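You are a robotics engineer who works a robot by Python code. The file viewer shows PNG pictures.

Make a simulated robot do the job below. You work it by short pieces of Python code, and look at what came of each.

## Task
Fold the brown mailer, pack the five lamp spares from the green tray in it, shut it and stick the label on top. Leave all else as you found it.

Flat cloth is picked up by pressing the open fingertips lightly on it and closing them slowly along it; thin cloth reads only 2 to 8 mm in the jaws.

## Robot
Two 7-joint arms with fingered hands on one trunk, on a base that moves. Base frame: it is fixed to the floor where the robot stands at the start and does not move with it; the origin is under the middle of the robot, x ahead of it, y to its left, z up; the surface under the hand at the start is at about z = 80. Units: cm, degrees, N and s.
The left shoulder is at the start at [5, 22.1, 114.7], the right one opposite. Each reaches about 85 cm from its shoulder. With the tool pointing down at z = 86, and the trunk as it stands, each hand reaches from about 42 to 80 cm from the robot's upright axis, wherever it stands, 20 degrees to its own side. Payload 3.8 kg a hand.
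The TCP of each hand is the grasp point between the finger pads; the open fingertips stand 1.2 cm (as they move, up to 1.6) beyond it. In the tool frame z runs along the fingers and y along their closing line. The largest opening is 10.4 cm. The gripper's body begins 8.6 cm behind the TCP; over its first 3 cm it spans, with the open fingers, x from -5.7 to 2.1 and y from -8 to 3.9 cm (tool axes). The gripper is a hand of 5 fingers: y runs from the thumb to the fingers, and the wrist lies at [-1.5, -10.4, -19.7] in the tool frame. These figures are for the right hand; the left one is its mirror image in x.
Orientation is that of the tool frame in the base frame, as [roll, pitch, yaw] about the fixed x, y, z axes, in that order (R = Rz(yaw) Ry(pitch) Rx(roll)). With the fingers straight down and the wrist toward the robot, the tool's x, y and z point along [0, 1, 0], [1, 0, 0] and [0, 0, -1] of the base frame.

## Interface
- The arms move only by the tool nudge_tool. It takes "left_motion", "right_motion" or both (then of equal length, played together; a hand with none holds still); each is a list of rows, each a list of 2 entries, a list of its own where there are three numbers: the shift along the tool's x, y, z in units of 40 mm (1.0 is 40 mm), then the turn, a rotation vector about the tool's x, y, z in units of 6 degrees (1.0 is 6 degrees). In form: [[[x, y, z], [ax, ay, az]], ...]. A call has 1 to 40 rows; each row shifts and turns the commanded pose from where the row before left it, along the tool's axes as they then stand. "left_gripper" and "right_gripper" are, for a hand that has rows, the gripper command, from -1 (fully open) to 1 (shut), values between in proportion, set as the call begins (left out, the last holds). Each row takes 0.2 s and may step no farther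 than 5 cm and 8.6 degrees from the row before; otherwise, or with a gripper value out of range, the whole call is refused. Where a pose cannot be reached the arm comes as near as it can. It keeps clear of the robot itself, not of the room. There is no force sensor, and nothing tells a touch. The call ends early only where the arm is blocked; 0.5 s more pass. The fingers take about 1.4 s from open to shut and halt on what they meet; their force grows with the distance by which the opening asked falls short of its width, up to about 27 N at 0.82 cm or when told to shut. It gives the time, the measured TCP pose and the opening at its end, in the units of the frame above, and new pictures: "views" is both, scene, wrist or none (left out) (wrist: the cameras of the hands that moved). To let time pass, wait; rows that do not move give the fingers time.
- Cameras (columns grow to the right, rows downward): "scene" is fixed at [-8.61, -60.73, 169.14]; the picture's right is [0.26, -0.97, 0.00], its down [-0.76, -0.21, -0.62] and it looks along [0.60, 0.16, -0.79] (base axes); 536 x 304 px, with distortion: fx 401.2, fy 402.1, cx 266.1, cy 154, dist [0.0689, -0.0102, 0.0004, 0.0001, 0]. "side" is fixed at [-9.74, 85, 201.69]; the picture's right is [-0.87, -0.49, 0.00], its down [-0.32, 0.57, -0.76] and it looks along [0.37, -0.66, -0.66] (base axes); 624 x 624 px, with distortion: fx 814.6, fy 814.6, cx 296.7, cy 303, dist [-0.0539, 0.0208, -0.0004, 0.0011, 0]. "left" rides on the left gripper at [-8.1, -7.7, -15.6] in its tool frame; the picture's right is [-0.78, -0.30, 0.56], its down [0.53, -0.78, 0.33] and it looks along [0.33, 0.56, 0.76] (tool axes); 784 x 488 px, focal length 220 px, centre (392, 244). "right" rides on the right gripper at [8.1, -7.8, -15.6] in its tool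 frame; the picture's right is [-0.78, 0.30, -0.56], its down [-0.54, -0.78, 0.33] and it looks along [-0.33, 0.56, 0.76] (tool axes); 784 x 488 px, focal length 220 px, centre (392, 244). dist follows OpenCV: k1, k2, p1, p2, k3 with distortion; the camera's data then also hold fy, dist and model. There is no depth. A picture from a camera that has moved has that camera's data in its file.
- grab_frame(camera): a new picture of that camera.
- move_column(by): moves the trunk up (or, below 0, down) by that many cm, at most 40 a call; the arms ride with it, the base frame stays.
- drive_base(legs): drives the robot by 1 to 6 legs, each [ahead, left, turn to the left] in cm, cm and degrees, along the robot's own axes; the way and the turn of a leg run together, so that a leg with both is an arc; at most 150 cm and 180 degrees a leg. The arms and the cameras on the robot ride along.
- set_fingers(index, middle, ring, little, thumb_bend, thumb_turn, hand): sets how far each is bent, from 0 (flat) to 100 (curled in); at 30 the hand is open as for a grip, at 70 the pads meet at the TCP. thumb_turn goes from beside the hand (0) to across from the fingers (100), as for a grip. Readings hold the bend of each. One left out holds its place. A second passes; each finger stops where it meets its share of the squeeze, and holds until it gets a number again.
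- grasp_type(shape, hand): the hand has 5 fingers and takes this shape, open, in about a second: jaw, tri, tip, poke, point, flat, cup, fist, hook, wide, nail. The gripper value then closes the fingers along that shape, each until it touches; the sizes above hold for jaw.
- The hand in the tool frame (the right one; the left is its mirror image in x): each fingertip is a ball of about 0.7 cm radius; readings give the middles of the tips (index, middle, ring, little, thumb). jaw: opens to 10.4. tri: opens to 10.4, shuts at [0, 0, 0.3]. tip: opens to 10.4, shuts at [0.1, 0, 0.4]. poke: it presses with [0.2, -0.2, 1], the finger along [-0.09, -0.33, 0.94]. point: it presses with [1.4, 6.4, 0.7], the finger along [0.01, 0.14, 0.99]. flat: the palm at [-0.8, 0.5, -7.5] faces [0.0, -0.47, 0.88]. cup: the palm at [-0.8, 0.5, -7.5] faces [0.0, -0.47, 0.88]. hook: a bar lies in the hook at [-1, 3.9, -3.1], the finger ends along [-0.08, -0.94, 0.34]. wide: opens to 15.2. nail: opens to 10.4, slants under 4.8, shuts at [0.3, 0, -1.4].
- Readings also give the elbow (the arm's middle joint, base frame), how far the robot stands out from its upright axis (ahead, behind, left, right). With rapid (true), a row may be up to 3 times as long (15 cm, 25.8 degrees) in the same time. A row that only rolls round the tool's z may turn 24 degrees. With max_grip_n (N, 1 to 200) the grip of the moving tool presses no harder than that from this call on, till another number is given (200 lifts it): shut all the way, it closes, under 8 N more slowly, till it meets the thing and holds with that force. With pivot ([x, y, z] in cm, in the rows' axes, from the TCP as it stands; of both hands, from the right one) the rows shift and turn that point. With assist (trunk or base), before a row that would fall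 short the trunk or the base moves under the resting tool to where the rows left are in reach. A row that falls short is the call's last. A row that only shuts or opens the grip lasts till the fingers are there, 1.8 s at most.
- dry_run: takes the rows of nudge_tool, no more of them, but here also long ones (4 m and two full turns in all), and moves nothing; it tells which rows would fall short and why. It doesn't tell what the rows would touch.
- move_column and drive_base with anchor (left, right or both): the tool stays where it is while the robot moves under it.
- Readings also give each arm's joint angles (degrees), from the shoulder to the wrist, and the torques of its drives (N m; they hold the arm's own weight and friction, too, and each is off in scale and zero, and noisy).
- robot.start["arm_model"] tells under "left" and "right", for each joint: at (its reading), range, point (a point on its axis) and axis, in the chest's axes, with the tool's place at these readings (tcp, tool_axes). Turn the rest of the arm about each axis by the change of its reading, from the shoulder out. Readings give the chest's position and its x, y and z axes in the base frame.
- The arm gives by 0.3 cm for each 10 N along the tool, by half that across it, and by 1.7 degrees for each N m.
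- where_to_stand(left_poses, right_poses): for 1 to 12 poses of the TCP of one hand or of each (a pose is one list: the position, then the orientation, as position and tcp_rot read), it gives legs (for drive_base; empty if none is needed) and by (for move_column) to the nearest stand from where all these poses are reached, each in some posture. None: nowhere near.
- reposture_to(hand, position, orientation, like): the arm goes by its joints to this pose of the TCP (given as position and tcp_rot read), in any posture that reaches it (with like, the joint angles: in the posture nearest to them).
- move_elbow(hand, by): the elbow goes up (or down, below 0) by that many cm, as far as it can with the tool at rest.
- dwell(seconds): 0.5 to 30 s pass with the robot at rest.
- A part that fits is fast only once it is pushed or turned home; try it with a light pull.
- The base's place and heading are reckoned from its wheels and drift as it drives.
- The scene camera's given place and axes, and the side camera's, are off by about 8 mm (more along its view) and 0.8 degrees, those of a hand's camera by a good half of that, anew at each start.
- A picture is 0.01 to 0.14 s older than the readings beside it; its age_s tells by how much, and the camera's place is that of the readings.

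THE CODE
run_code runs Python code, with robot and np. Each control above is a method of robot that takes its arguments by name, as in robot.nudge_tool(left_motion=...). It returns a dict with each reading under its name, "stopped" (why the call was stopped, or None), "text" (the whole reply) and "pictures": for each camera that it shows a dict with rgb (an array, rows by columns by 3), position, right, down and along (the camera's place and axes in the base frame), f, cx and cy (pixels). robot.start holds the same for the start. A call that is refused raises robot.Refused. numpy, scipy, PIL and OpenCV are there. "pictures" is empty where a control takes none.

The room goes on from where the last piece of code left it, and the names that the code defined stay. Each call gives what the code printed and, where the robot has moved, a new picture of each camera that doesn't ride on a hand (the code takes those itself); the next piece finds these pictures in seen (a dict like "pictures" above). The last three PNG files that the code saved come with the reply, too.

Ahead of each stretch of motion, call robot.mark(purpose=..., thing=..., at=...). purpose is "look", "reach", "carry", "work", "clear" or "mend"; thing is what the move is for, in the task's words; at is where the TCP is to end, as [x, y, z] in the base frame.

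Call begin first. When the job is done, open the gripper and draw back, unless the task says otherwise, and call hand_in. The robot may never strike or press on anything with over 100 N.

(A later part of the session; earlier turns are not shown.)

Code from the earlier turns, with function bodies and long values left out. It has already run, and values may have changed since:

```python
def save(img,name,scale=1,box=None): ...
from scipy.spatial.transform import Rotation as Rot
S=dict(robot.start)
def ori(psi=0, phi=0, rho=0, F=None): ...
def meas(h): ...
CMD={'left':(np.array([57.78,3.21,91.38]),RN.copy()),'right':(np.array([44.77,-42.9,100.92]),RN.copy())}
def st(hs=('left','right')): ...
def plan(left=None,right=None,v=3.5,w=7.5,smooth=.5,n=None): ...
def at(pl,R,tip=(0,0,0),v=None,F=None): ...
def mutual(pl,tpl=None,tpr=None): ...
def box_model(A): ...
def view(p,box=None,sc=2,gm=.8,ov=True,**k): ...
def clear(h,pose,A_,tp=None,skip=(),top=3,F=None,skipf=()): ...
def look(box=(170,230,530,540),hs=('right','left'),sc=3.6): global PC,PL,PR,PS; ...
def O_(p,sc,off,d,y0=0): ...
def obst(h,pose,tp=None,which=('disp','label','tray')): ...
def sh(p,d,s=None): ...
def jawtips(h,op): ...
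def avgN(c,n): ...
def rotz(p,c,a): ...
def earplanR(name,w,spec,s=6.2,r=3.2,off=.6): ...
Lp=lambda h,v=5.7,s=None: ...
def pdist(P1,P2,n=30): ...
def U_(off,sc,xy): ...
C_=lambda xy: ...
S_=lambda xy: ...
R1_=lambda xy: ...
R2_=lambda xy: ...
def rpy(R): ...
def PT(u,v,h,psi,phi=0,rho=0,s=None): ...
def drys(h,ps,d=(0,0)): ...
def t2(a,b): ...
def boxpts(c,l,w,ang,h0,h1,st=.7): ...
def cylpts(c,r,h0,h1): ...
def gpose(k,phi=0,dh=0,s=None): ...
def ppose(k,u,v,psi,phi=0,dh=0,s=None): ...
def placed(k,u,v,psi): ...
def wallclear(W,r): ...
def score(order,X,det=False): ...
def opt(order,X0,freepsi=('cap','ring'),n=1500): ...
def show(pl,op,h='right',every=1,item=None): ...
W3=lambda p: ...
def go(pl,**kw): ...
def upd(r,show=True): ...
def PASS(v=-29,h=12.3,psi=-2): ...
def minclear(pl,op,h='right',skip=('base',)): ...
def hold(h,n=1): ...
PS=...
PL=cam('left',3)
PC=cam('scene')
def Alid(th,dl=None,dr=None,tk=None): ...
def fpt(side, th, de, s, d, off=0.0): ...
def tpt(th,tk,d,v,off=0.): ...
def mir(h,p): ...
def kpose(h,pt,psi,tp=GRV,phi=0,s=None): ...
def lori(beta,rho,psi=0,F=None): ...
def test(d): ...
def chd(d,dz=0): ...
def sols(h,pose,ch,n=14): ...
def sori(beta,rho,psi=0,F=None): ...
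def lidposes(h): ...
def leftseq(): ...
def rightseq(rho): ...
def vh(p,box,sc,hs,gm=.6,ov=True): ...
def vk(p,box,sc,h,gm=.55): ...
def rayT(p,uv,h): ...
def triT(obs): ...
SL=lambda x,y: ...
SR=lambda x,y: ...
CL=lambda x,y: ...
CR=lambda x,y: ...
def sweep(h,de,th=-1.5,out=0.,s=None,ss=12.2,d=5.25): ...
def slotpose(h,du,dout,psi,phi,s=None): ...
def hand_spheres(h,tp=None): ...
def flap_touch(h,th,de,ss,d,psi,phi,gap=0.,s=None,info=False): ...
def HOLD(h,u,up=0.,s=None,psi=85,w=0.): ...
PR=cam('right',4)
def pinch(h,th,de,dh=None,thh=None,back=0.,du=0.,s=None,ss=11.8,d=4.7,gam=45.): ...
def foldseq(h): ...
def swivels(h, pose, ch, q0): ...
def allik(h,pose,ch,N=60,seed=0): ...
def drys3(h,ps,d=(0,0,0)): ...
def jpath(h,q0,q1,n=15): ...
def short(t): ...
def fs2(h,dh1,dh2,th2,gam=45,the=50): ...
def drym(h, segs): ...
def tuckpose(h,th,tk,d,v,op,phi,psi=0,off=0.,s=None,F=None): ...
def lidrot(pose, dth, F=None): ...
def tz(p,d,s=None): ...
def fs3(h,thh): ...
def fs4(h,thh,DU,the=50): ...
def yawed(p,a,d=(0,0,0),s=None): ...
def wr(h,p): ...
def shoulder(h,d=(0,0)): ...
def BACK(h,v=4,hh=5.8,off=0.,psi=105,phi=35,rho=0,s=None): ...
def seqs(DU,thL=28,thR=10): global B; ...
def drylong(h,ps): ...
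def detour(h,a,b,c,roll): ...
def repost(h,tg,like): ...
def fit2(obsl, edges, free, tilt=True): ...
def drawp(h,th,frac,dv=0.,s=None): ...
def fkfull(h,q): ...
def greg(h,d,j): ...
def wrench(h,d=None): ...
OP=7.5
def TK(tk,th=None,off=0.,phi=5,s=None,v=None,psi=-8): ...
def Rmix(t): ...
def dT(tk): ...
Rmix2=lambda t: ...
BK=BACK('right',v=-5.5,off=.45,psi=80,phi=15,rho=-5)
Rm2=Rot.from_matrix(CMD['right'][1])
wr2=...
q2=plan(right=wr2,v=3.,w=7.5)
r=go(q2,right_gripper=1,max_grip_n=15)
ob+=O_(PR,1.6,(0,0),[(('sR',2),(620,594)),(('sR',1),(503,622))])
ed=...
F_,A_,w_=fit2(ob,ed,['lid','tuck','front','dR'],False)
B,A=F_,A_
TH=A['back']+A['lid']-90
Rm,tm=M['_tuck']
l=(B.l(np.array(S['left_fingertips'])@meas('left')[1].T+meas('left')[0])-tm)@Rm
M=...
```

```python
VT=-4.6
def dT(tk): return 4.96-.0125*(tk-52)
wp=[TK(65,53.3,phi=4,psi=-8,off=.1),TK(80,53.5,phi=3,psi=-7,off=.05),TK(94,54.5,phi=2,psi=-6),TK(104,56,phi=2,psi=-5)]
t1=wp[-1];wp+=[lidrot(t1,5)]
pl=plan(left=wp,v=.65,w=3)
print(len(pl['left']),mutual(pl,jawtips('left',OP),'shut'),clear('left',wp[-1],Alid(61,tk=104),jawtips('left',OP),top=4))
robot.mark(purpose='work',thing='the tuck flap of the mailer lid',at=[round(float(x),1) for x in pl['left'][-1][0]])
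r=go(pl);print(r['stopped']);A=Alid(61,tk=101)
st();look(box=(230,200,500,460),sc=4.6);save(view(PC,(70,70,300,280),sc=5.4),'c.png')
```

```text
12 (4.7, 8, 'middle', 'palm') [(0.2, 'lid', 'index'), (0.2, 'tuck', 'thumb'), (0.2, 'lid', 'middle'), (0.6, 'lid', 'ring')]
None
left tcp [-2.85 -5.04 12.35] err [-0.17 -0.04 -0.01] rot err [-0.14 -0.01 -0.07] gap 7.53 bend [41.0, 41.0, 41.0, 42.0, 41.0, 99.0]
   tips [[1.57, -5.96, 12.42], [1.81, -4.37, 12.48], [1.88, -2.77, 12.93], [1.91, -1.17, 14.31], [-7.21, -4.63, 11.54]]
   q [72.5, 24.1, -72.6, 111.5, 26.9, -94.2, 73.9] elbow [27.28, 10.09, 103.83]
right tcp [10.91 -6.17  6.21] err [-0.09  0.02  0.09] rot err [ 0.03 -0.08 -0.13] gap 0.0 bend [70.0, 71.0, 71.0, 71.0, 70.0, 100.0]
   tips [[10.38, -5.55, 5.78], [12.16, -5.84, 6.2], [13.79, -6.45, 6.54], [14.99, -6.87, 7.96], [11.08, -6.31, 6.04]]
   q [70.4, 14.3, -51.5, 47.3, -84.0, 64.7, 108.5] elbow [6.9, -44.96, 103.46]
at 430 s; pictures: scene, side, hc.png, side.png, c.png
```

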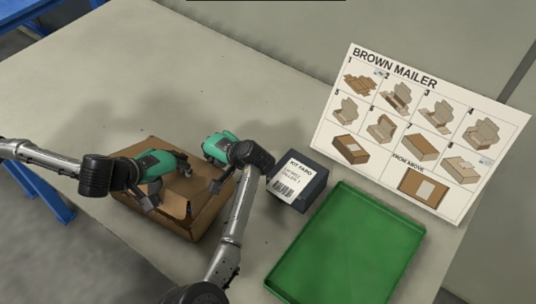

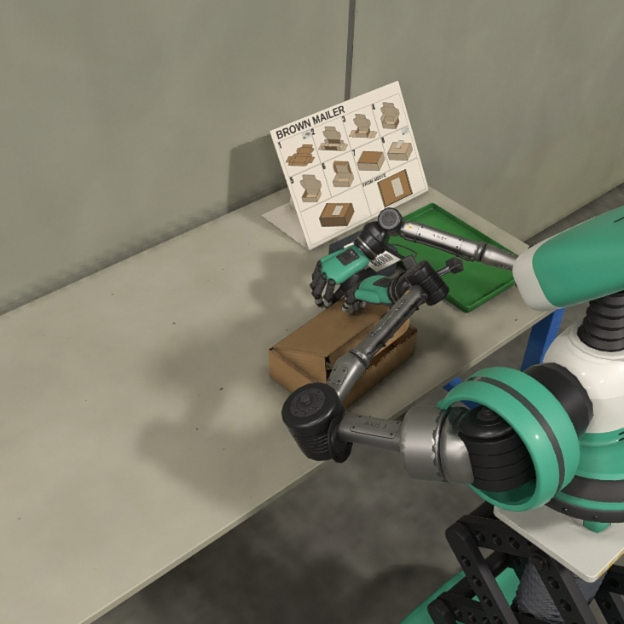

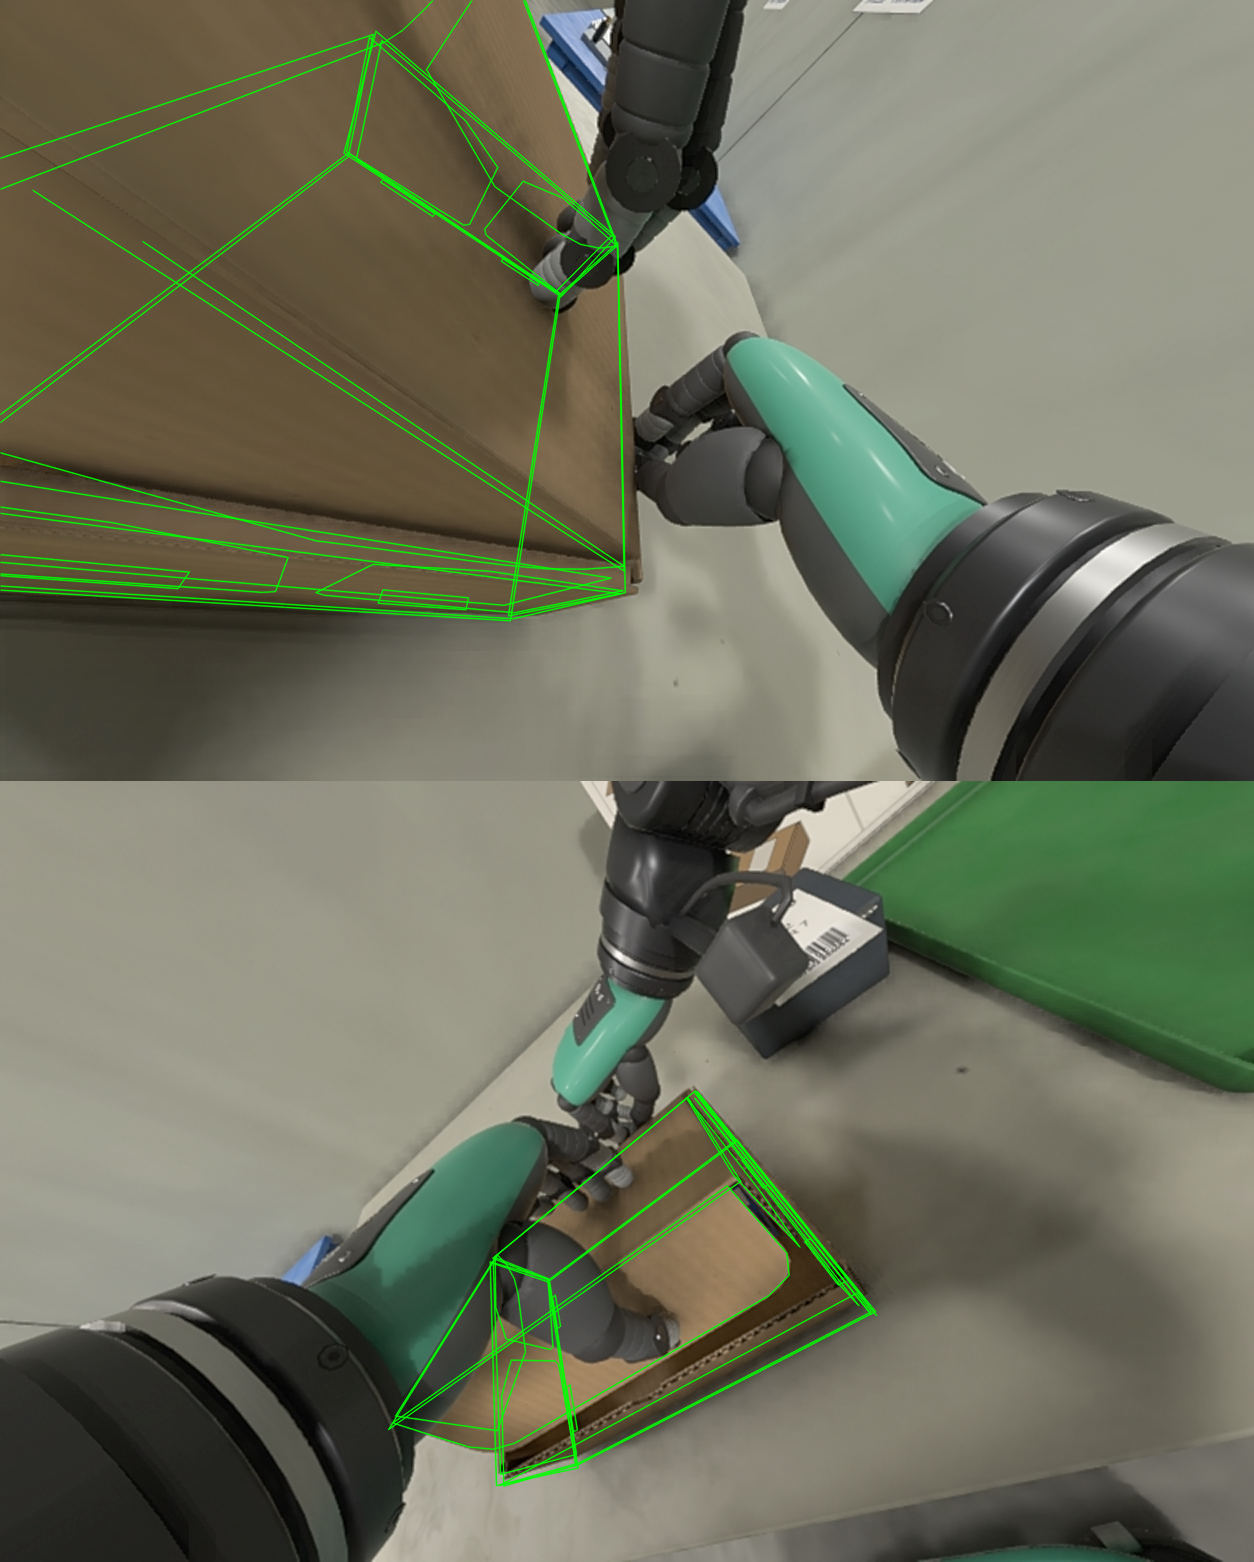

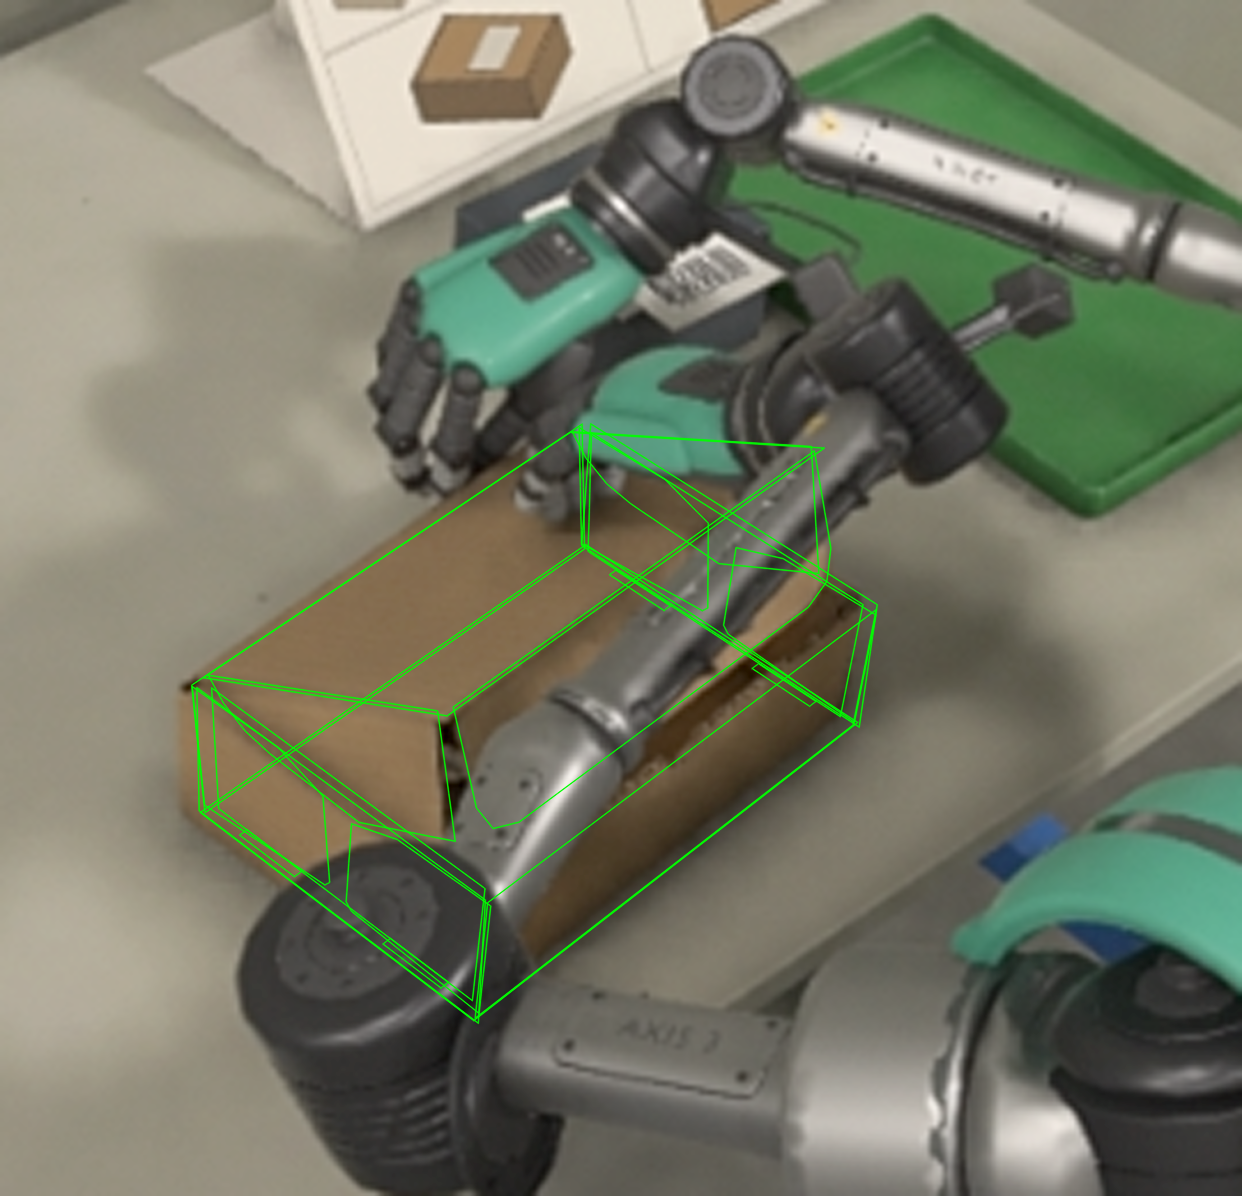

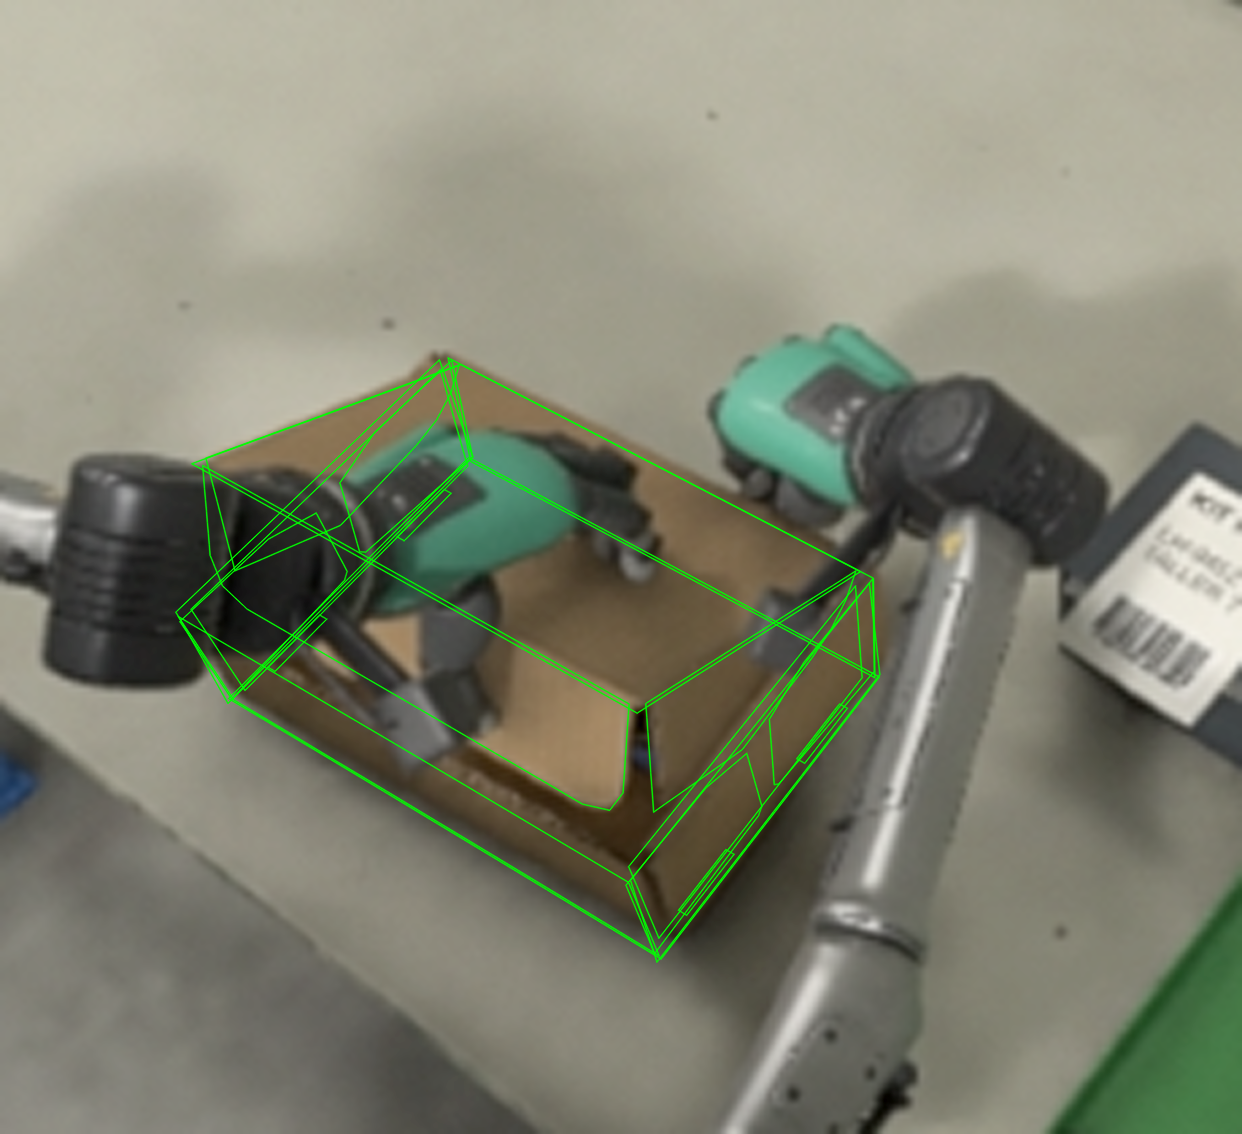

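```python
save(view(PL,(280,180,580,460),sc=4.2,ov=False,gm=.6),'a.png')
save(view(PC,(90,125,250,260),sc=7.5,ov=False,gm=.6),'b.png')
save(view(PS,(260,280,440,430),sc=6.8,ov=False,gm=.7),'c.png')
```

```text
at 430 s; pictures: a.png, b.png, c.png
```

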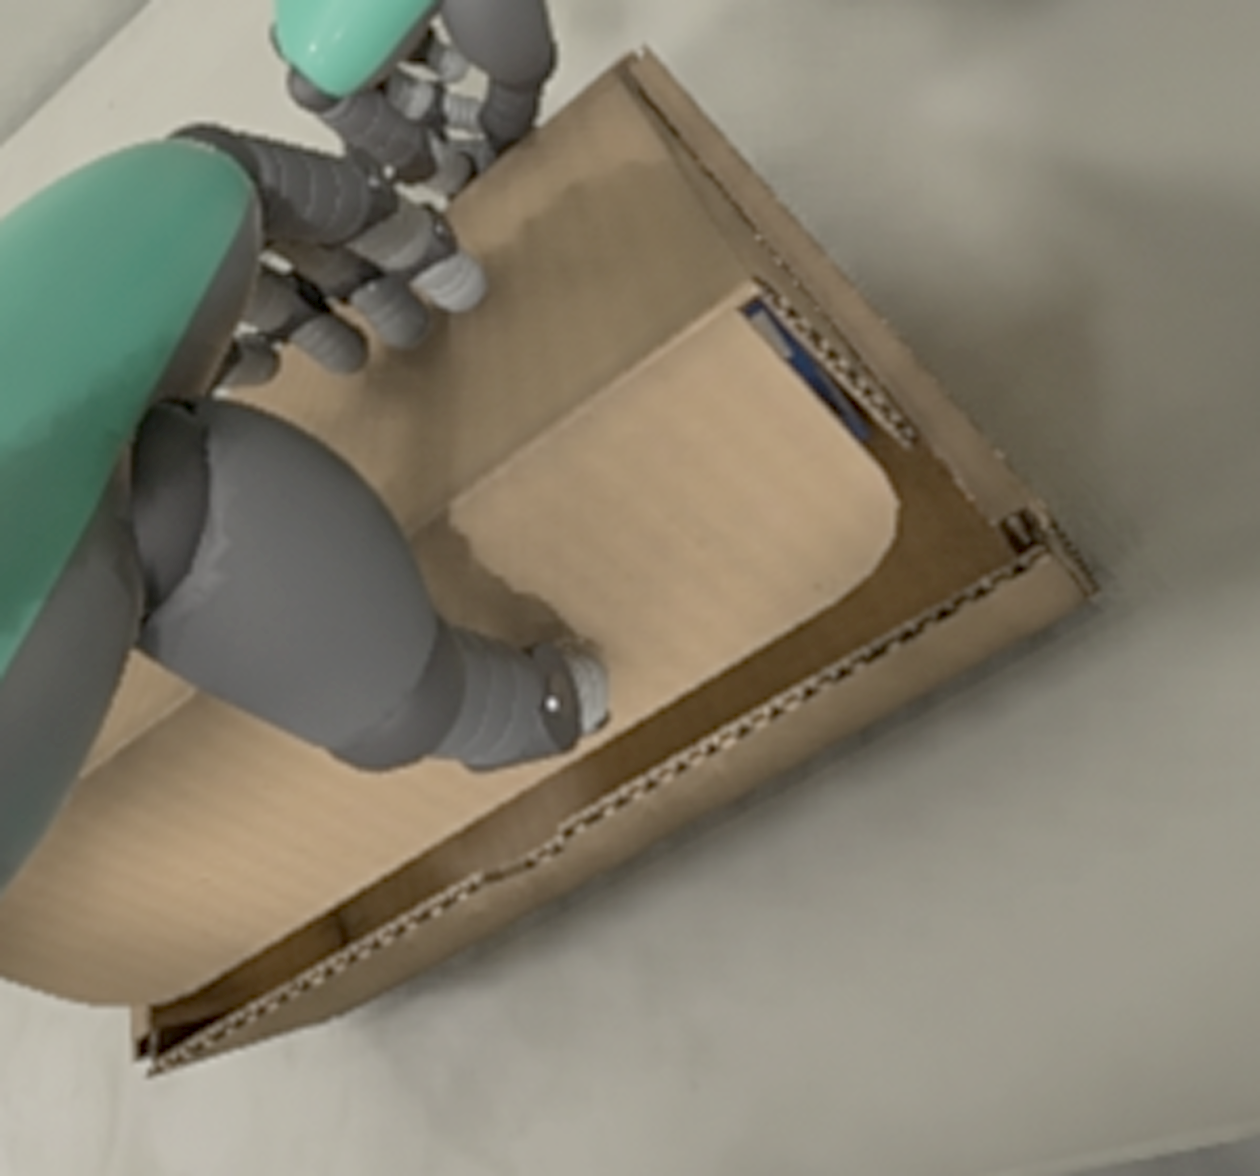

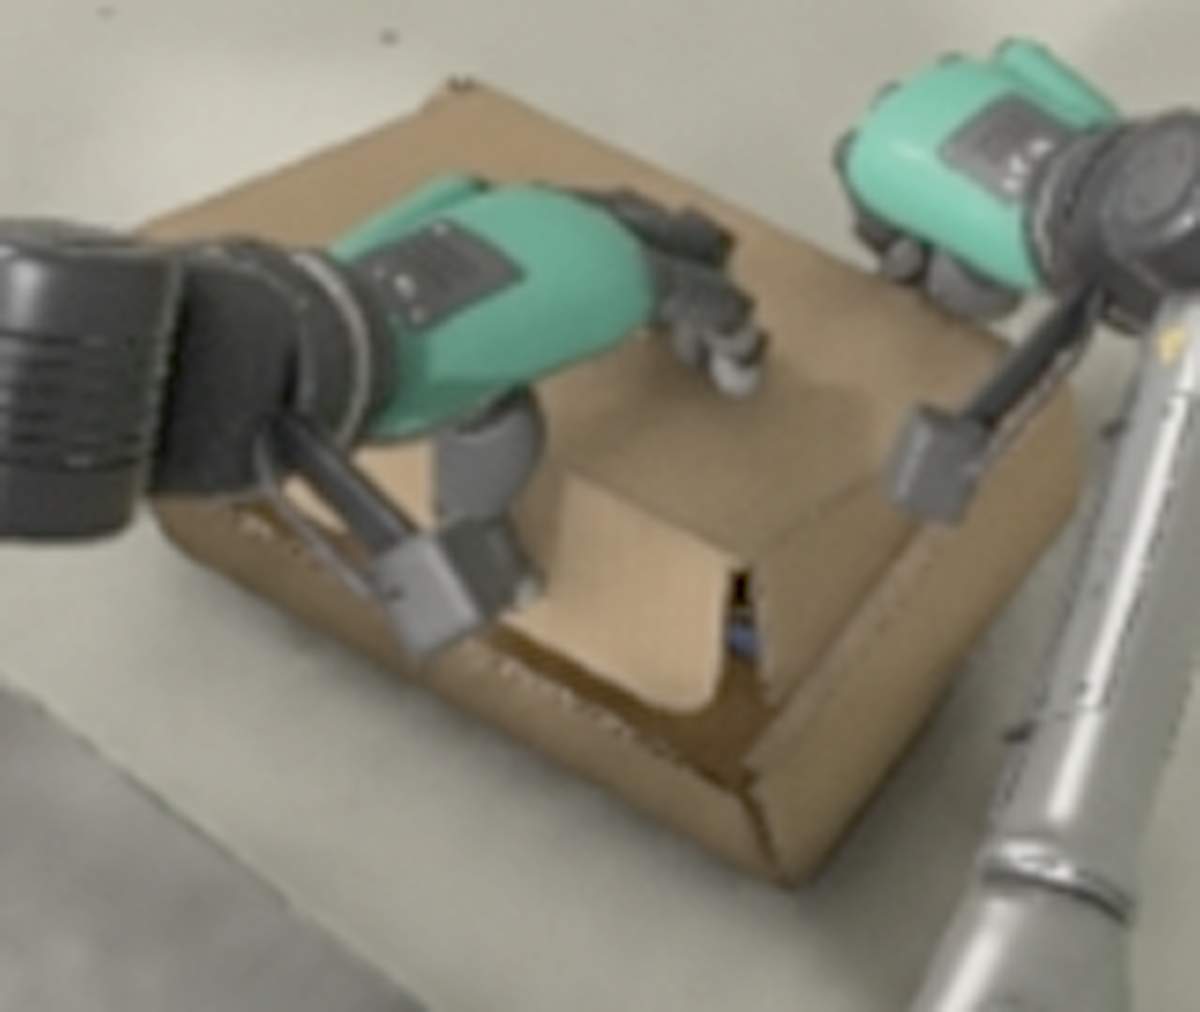

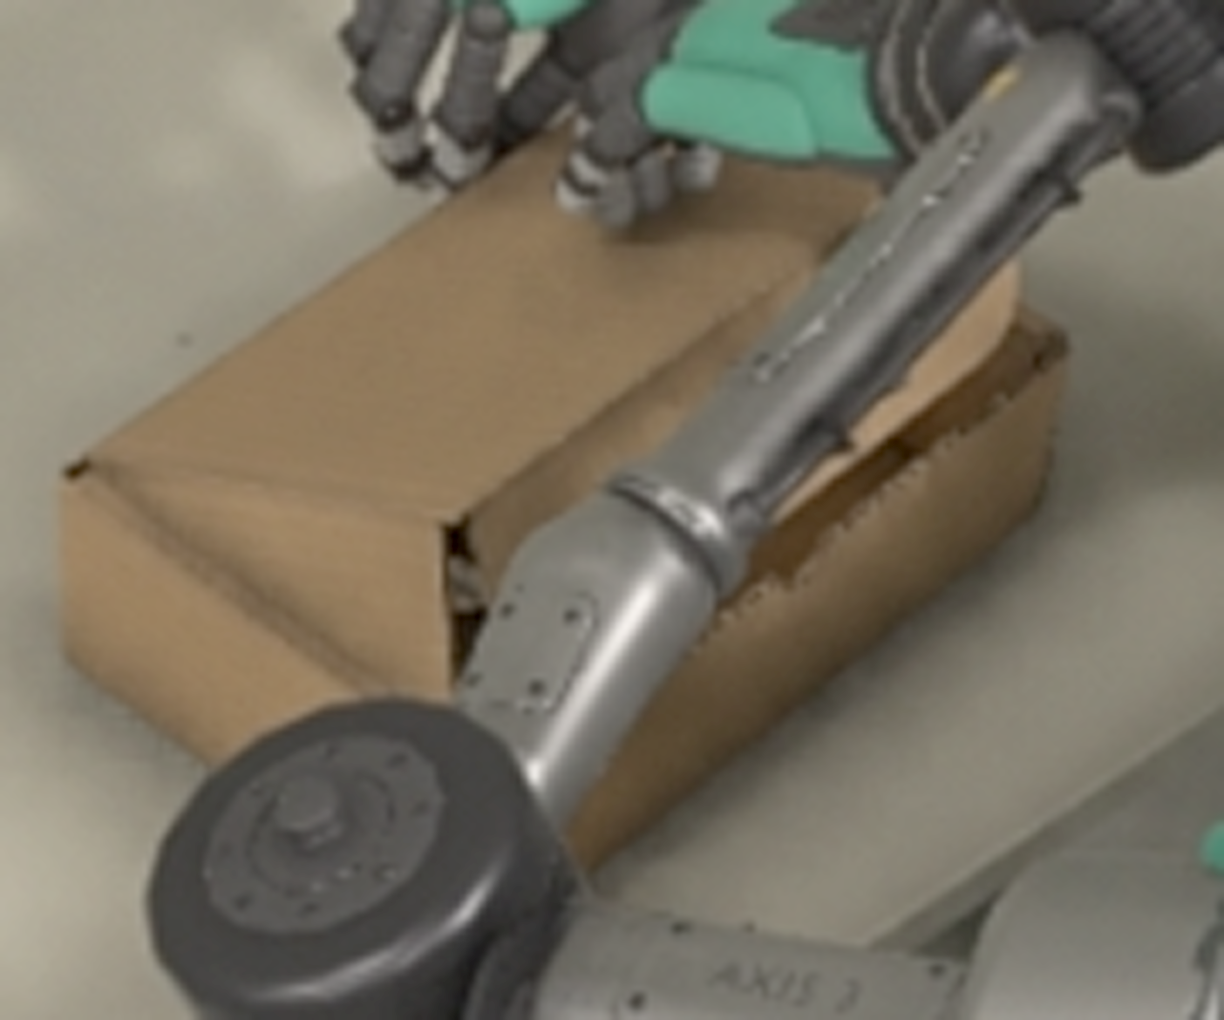

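```python
ob=O_(PL,4.2,(280,180),[(('lid',3),(755,287)),(('lid',0),(628,60)),(('sR',2),(645,50)),(('front',3),(1045,548)),(('sR',3),(1040,512)),(('sR',0),(1098,592)),(('dR',5),(912,440)),(('front',2),(150,1068)),(('sL',3),(138,1050))])
ob+=O_(PC,7.5,(90,125),[(('sL',2),(450,80)),(('front',1),(170,548)),(('front',3),(742,795)),(('sR',0),(800,885)),(('sR',1),(1082,492)),(('lid',3),(742,562))])
ob+=O_(PS,6.8,(260,280),[(('sL',2),(64,475)),(('sL',1),(66,652)),(('front',3),(1064,352)),(('front',0),(1042,505)),(('lid',2),(455,520))])
ob+=O_(PR,1.6,(0,0),[(('sR',2),(636,592)),(('sR',1),(515,620))])
ed=O_(PL,4.2,(280,180),[(('tuck',4,5),(250,960)),(('tuck',4,5),(800,622)),(('lid',2,3),(100,765)),(('front',2,3),(700,750))])+O_(PC,7.5,(90,125),[(('tuck',4,5),(510,622)),(('tuck',4,5),(630,690)),(('front',2,3),(510,675))])+O_(PS,6.8,(260,280),[(('tuck',4,5),(790,510)),(('tuck',4,5),(960,385)),(('front',2,3),(720,620))])
F_,A_,w_=fit2(ob,ed,['lid','tuck','front','back'],True)
F_,A_,w_=fit2(ob,ed,['lid','tuck','front','back'],False)
B,A=F_,A_;TH=A['back']+A['lid']-90
M=box_model(A);print('front top',M['front'][2].round(2),'hinge',M['lid'][0].round(2),'tip',M['tuck'][4].round(2))
print(clear('right',meas('right'),A,'shut',top=4),clear('left',meas('left'),A,top=3))
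Rm,tm=M['_tuck'];l=(B.l(np.array(S['left_fingertips'])@meas('left')[1].T+meas('left')[0])-tm)@Rm;print('thumb on tuck',(l[4]-[32.35,0,0]).round(2))
```

```text
in B0 [6.53 0.77 0.  ] yaw 0.9 tilt [ 0.65 -0.45] {'lid': 63.8, 'tuck': 95.6, 'front': 84.5, 'back': 88.3} theta 62.1 resid [3.7 3.4 1.4 1.2 2.  2.  0.5 0.5 0.2 3.1 3.2 0.6 2.5 1.9 2.1 0.4 0.9 1.4 2.  0.4 0.9 9.1 0.8 0.3 0.3 0.3 0.3 0.1 1.1 0.5 0.3 0.3]
in B0 [6.45 0.75 0.  ] yaw 0.66 tilt [-0. -0.] {'lid': 65.6, 'tuck': 95.6, 'front': 85.6, 'back': 86.9} theta 62.5 resid [ 3.3  2.8  2.6  1.   3.5  2.8  0.5  2.6  2.9  2.7  2.8  0.1  2.9  1.4  1.8  1.9  1.5  2.1  1.3  0.1  2.3 10.4  1.3  0.6  0.2  0.5  0.3  0.2  1.3  0.3  0.4
  0.3]
front top [-8.9  12.55  7.59] hinge [  8.78 -11.8    7.5 ] tip [-8.23  9.3   8.74]
[(-0.5, 'back', 'thumb'), (-0.5, 'lid', 'thumb'), (-0.0, 'lid', 'index'), (0.0, 'back', 'index')] [(-0.1, 'lid', 'index'), (0.1, 'lid', 'middle'), (0.2, 'tuck', 'thumb')]
thumb on tuck [ 4.24 -4.5  -0.71]
at 430 s; pictures: none, as the robot has not moved
```

```python
a0=sh(CMD['left'],(.72,0,-.1))
wp=[a0+(.4,),lidrot(a0,5),lidrot(a0,9.8)]
pl=plan(left=wp,v=.6,w=3,smooth=.3)
print(len(pl['left']),mutual(pl,jawtips('left',OP),'shut'),clear('left',wp[-1],Alid(72.5,tk=103),top=5))
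robot.mark(purpose='work',thing='the mailer lid and its tuck flap',at=[round(float(x),1) for x in pl['left'][-1][0]])
r=go(pl);print(r['stopped']);A=Alid(72.3,tk=102)
st();look(box=(230,200,500,460),sc=4.6);save(view(PL,(250,180,600,470),sc=3.6,ov=False,gm=.6),'c.png')
```

```text
7 (4.6, 2, 'middle', 'palm') [(-0.2, 'tuck', 'thumb'), (0.3, 'lid', 'index'), (0.4, 'lid', 'middle'), (0.9, 'lid', 'ring'), (0.9, 'front', 'thumb')]
None
left tcp [-3.62 -4.91 10.14] err [-0.15  0.02 -0.08] rot err [0.04 0.53 0.09] gap 7.35 bend [41.0, 41.0, 44.0, 44.0, 42.0, 99.0]
   tips [[0.72, -5.89, 10.92], [0.8, -4.22, 11.09], [0.54, -2.58, 11.31], [0.54, -1.03, 12.68], [-7.94, -4.44, 8.57]]
   q [70.8, 25.6, -79.9, 114.6, 13.6, -91.8, 79.7] elbow [26.85, 10.82, 102.93]
right tcp [10.05 -6.27  6.21] err [-0.06  0.05  0.09] rot err [ 0.03 -0.08 -0.13] gap 0.0 bend [70.0, 71.0, 71.0, 71.0, 70.0, 100.0]
   tips [[9.53, -5.64, 5.78], [11.31, -5.95, 6.2], [12.93, -6.59, 6.54], [14.12, -7.02, 7.96], [10.22, -6.41, 6.04]]
   q [70.5, 14.3, -51.5, 47.4, -84.0, 64.7, 108.7] elbow [7.15, -44.92, 103.1]
at 432 s; pictures: scene, side, hc.png, side.png, c.png
```

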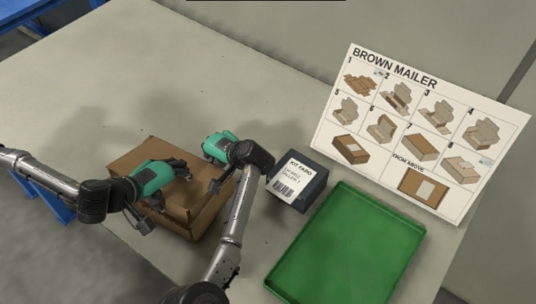

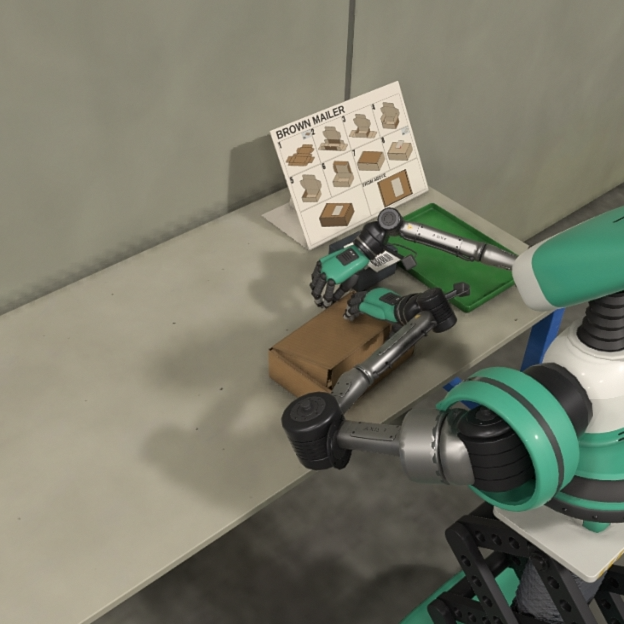

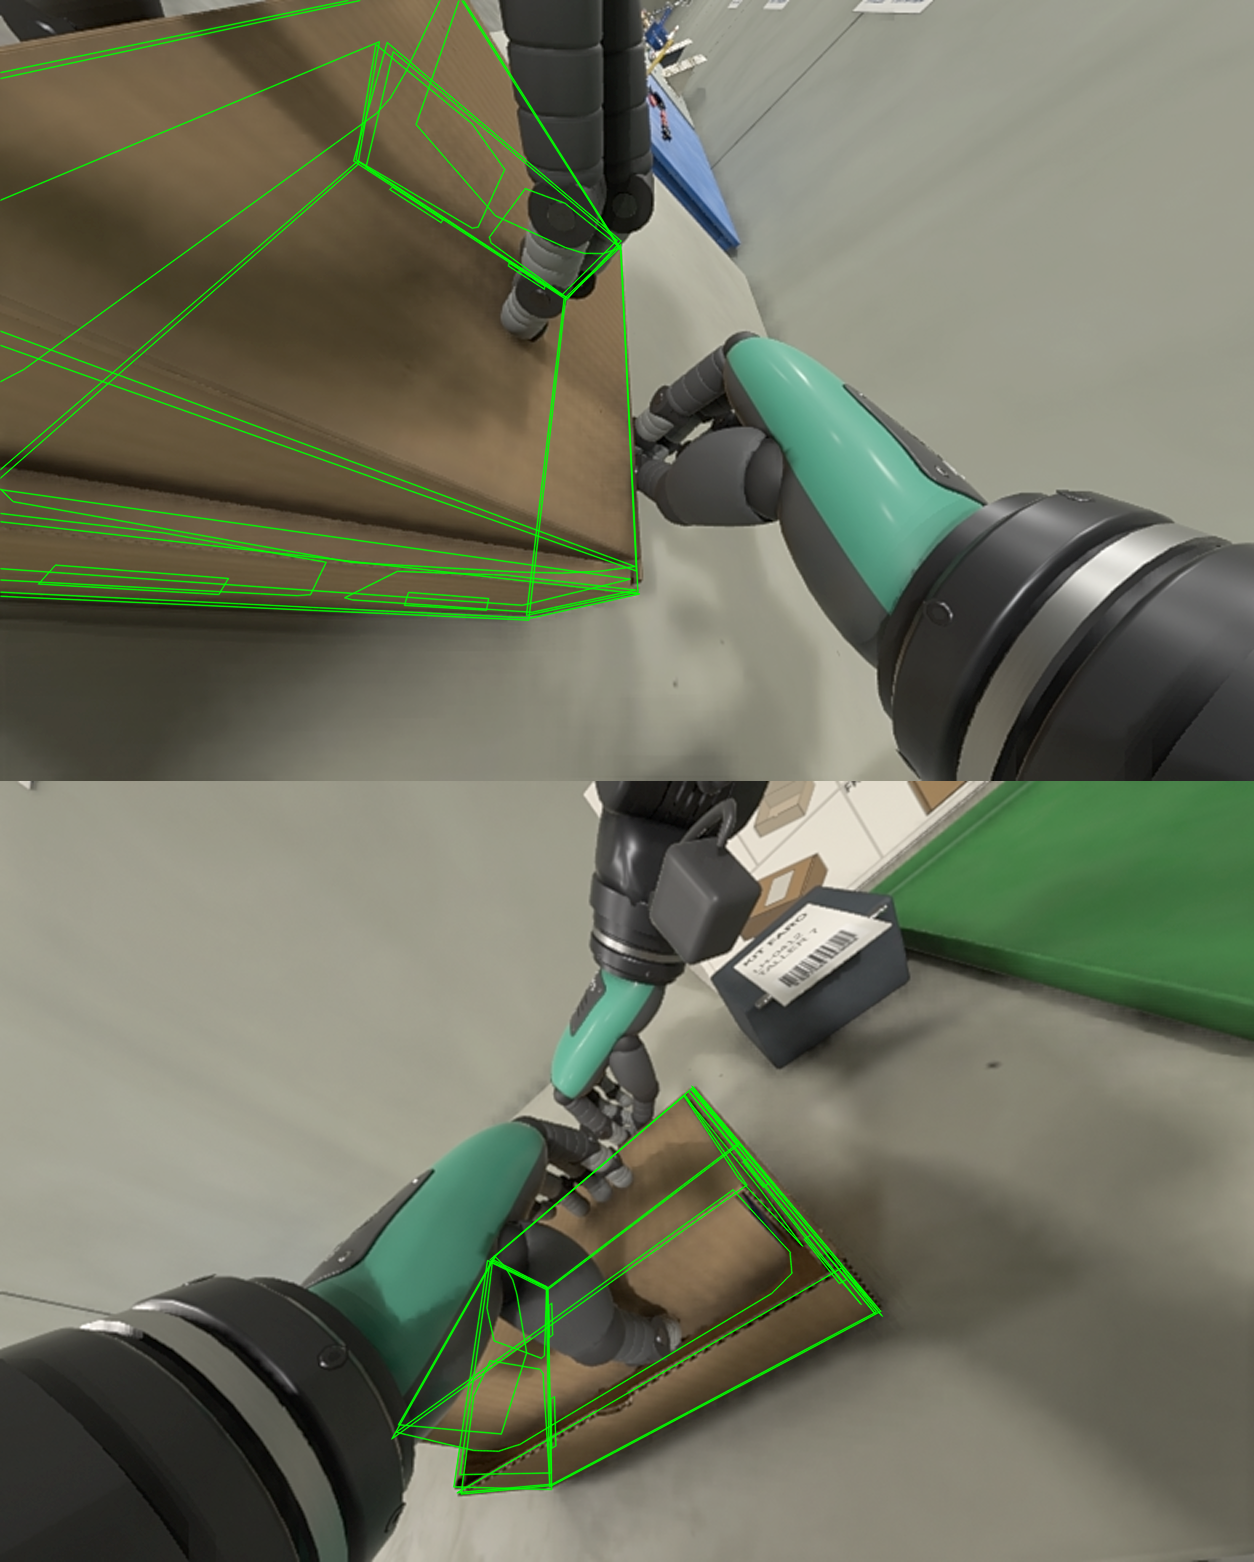

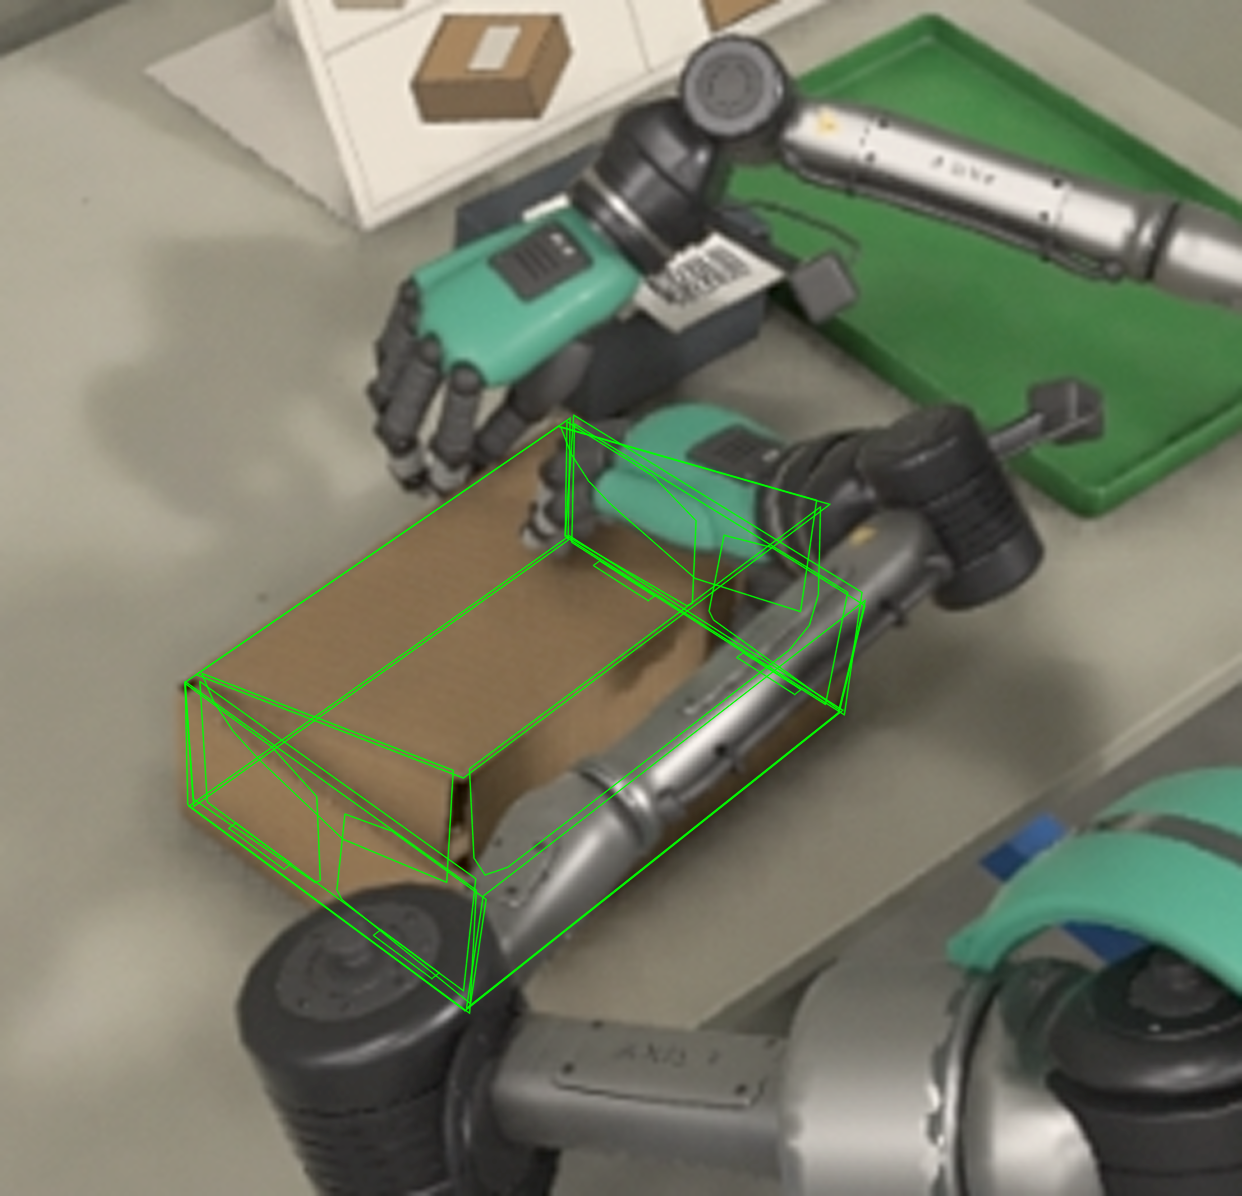

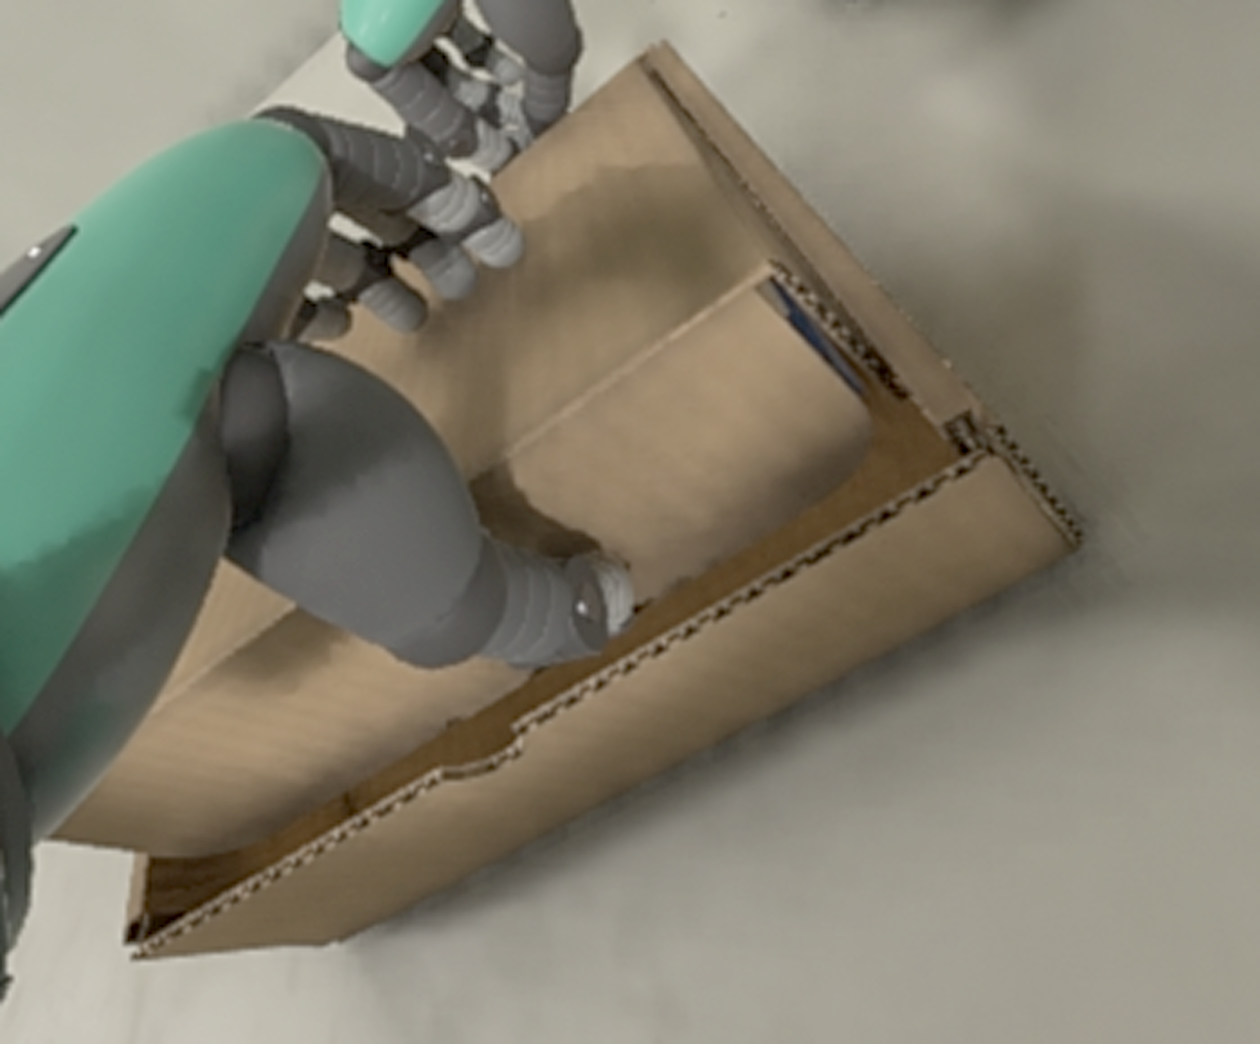

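```python
def lpt(th,s,v,off=0.):
    Rm,tm=box_model(Alid(th))['_lid'];return Rm@np.array([15.92+s,v,-off])+tm
tipI=np.array(S['left_fingertips'][0])
def LP(th,s,phi,off=0.,v=-5.5,sp=None,psi=-3): return at(lpt(th,s,v,.68+off),ori(psi,phi),tipI,sp)
Rm,tm=box_model(A)['_lid'];print((B.l(tipI@meas('left')[1].T+meas('left')[0])-tm)@Rm-[15.92,0,0],np.degrees(np.arcsin((B.R.T@CMD['left'][1])[0,2])))
wp=[LP(72.3,10.2,12,.3,-5.8),LP(72.3,13.2,5,.25,-5.3),LP(80,13.2,4,0,-5.3,.7),LP(86,13.2,3,0,-5.3,.7),LP(91,13.2,3,0,-5.3,.5)]
pl=plan(left=wp,v=1.1,w=3,smooth=.3)
print(len(pl['left']),mutual(pl,None,'shut'),[clear('left',p,Alid(72.3,tk=93),top=1,skip=('lid',))[0] for p in pl['left'][:7]])
robot.mark(purpose='work',thing='the mailer lid',at=[round(float(x),1) for x in pl['left'][-1][0]])
r=go(pl);print(r['stopped']);A=Alid(90,tk=82)
st();print(*wrench('left')[:4]);look(box=(230,200,500,460),sc=4.6);save(view(PL,(250,150,600,440),sc=3.6,ov=False,gm=.6),'c.png')
```

```text
[ 8.73 -5.89 -0.61] 16.789142329780496
13 (5.8, 0, 'middle', 'palm') [(-0.3, 'tuck', 'thumb'), (0.7, 'tuck', 'thumb'), (1.8, 'tuck', 'thumb'), (3.0, 'tuck', 'thumb'), (2.8, 'tuck', 'ring'), (2.2, 'tuck', 'ring'), (2.1, 'tuck', 'ring')]
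None
left tcp [-8.72 -4.34  8.62] err [0.11 0.19 0.25] rot err [-0.12 -0.29  0.05] gap 7.22 bend [41.0, 43.0, 41.0, 42.0, 43.0, 99.0]
   tips [[-4.28, -5.1, 8.41], [-4.44, -3.49, 8.47], [-4.13, -1.88, 8.9], [-4.14, -0.29, 10.14], [-13.26, -4.05, 8.08]]
   q [67.5, 24.7, -75.6, 117.5, 24.6, -99.0, 81.0] elbow [26.21, 10.65, 101.25]
right tcp [10.03 -6.27  6.18] err [-0.08  0.06  0.06] rot err [ 0.   -0.18 -0.13] gap 0.0 bend [70.0, 71.0, 71.0, 71.0, 70.0, 100.0]
   tips [[9.32, -5.73, 5.81], [11.24, -5.95, 6.08], [12.91, -6.59, 6.51], [14.1, -7.02, 7.94], [10.14, -6.32, 6.1]]
   q [70.4, 14.4, -51.5, 47.6, -84.1, 64.6, 108.7] elbow [7.07, -44.82, 103.46]
F [-0.2  0.5 -6.8] M [-0.21 -0.59  0.18]
at 436 s; pictures: scene, side, hc.png, side.png, c.png
```

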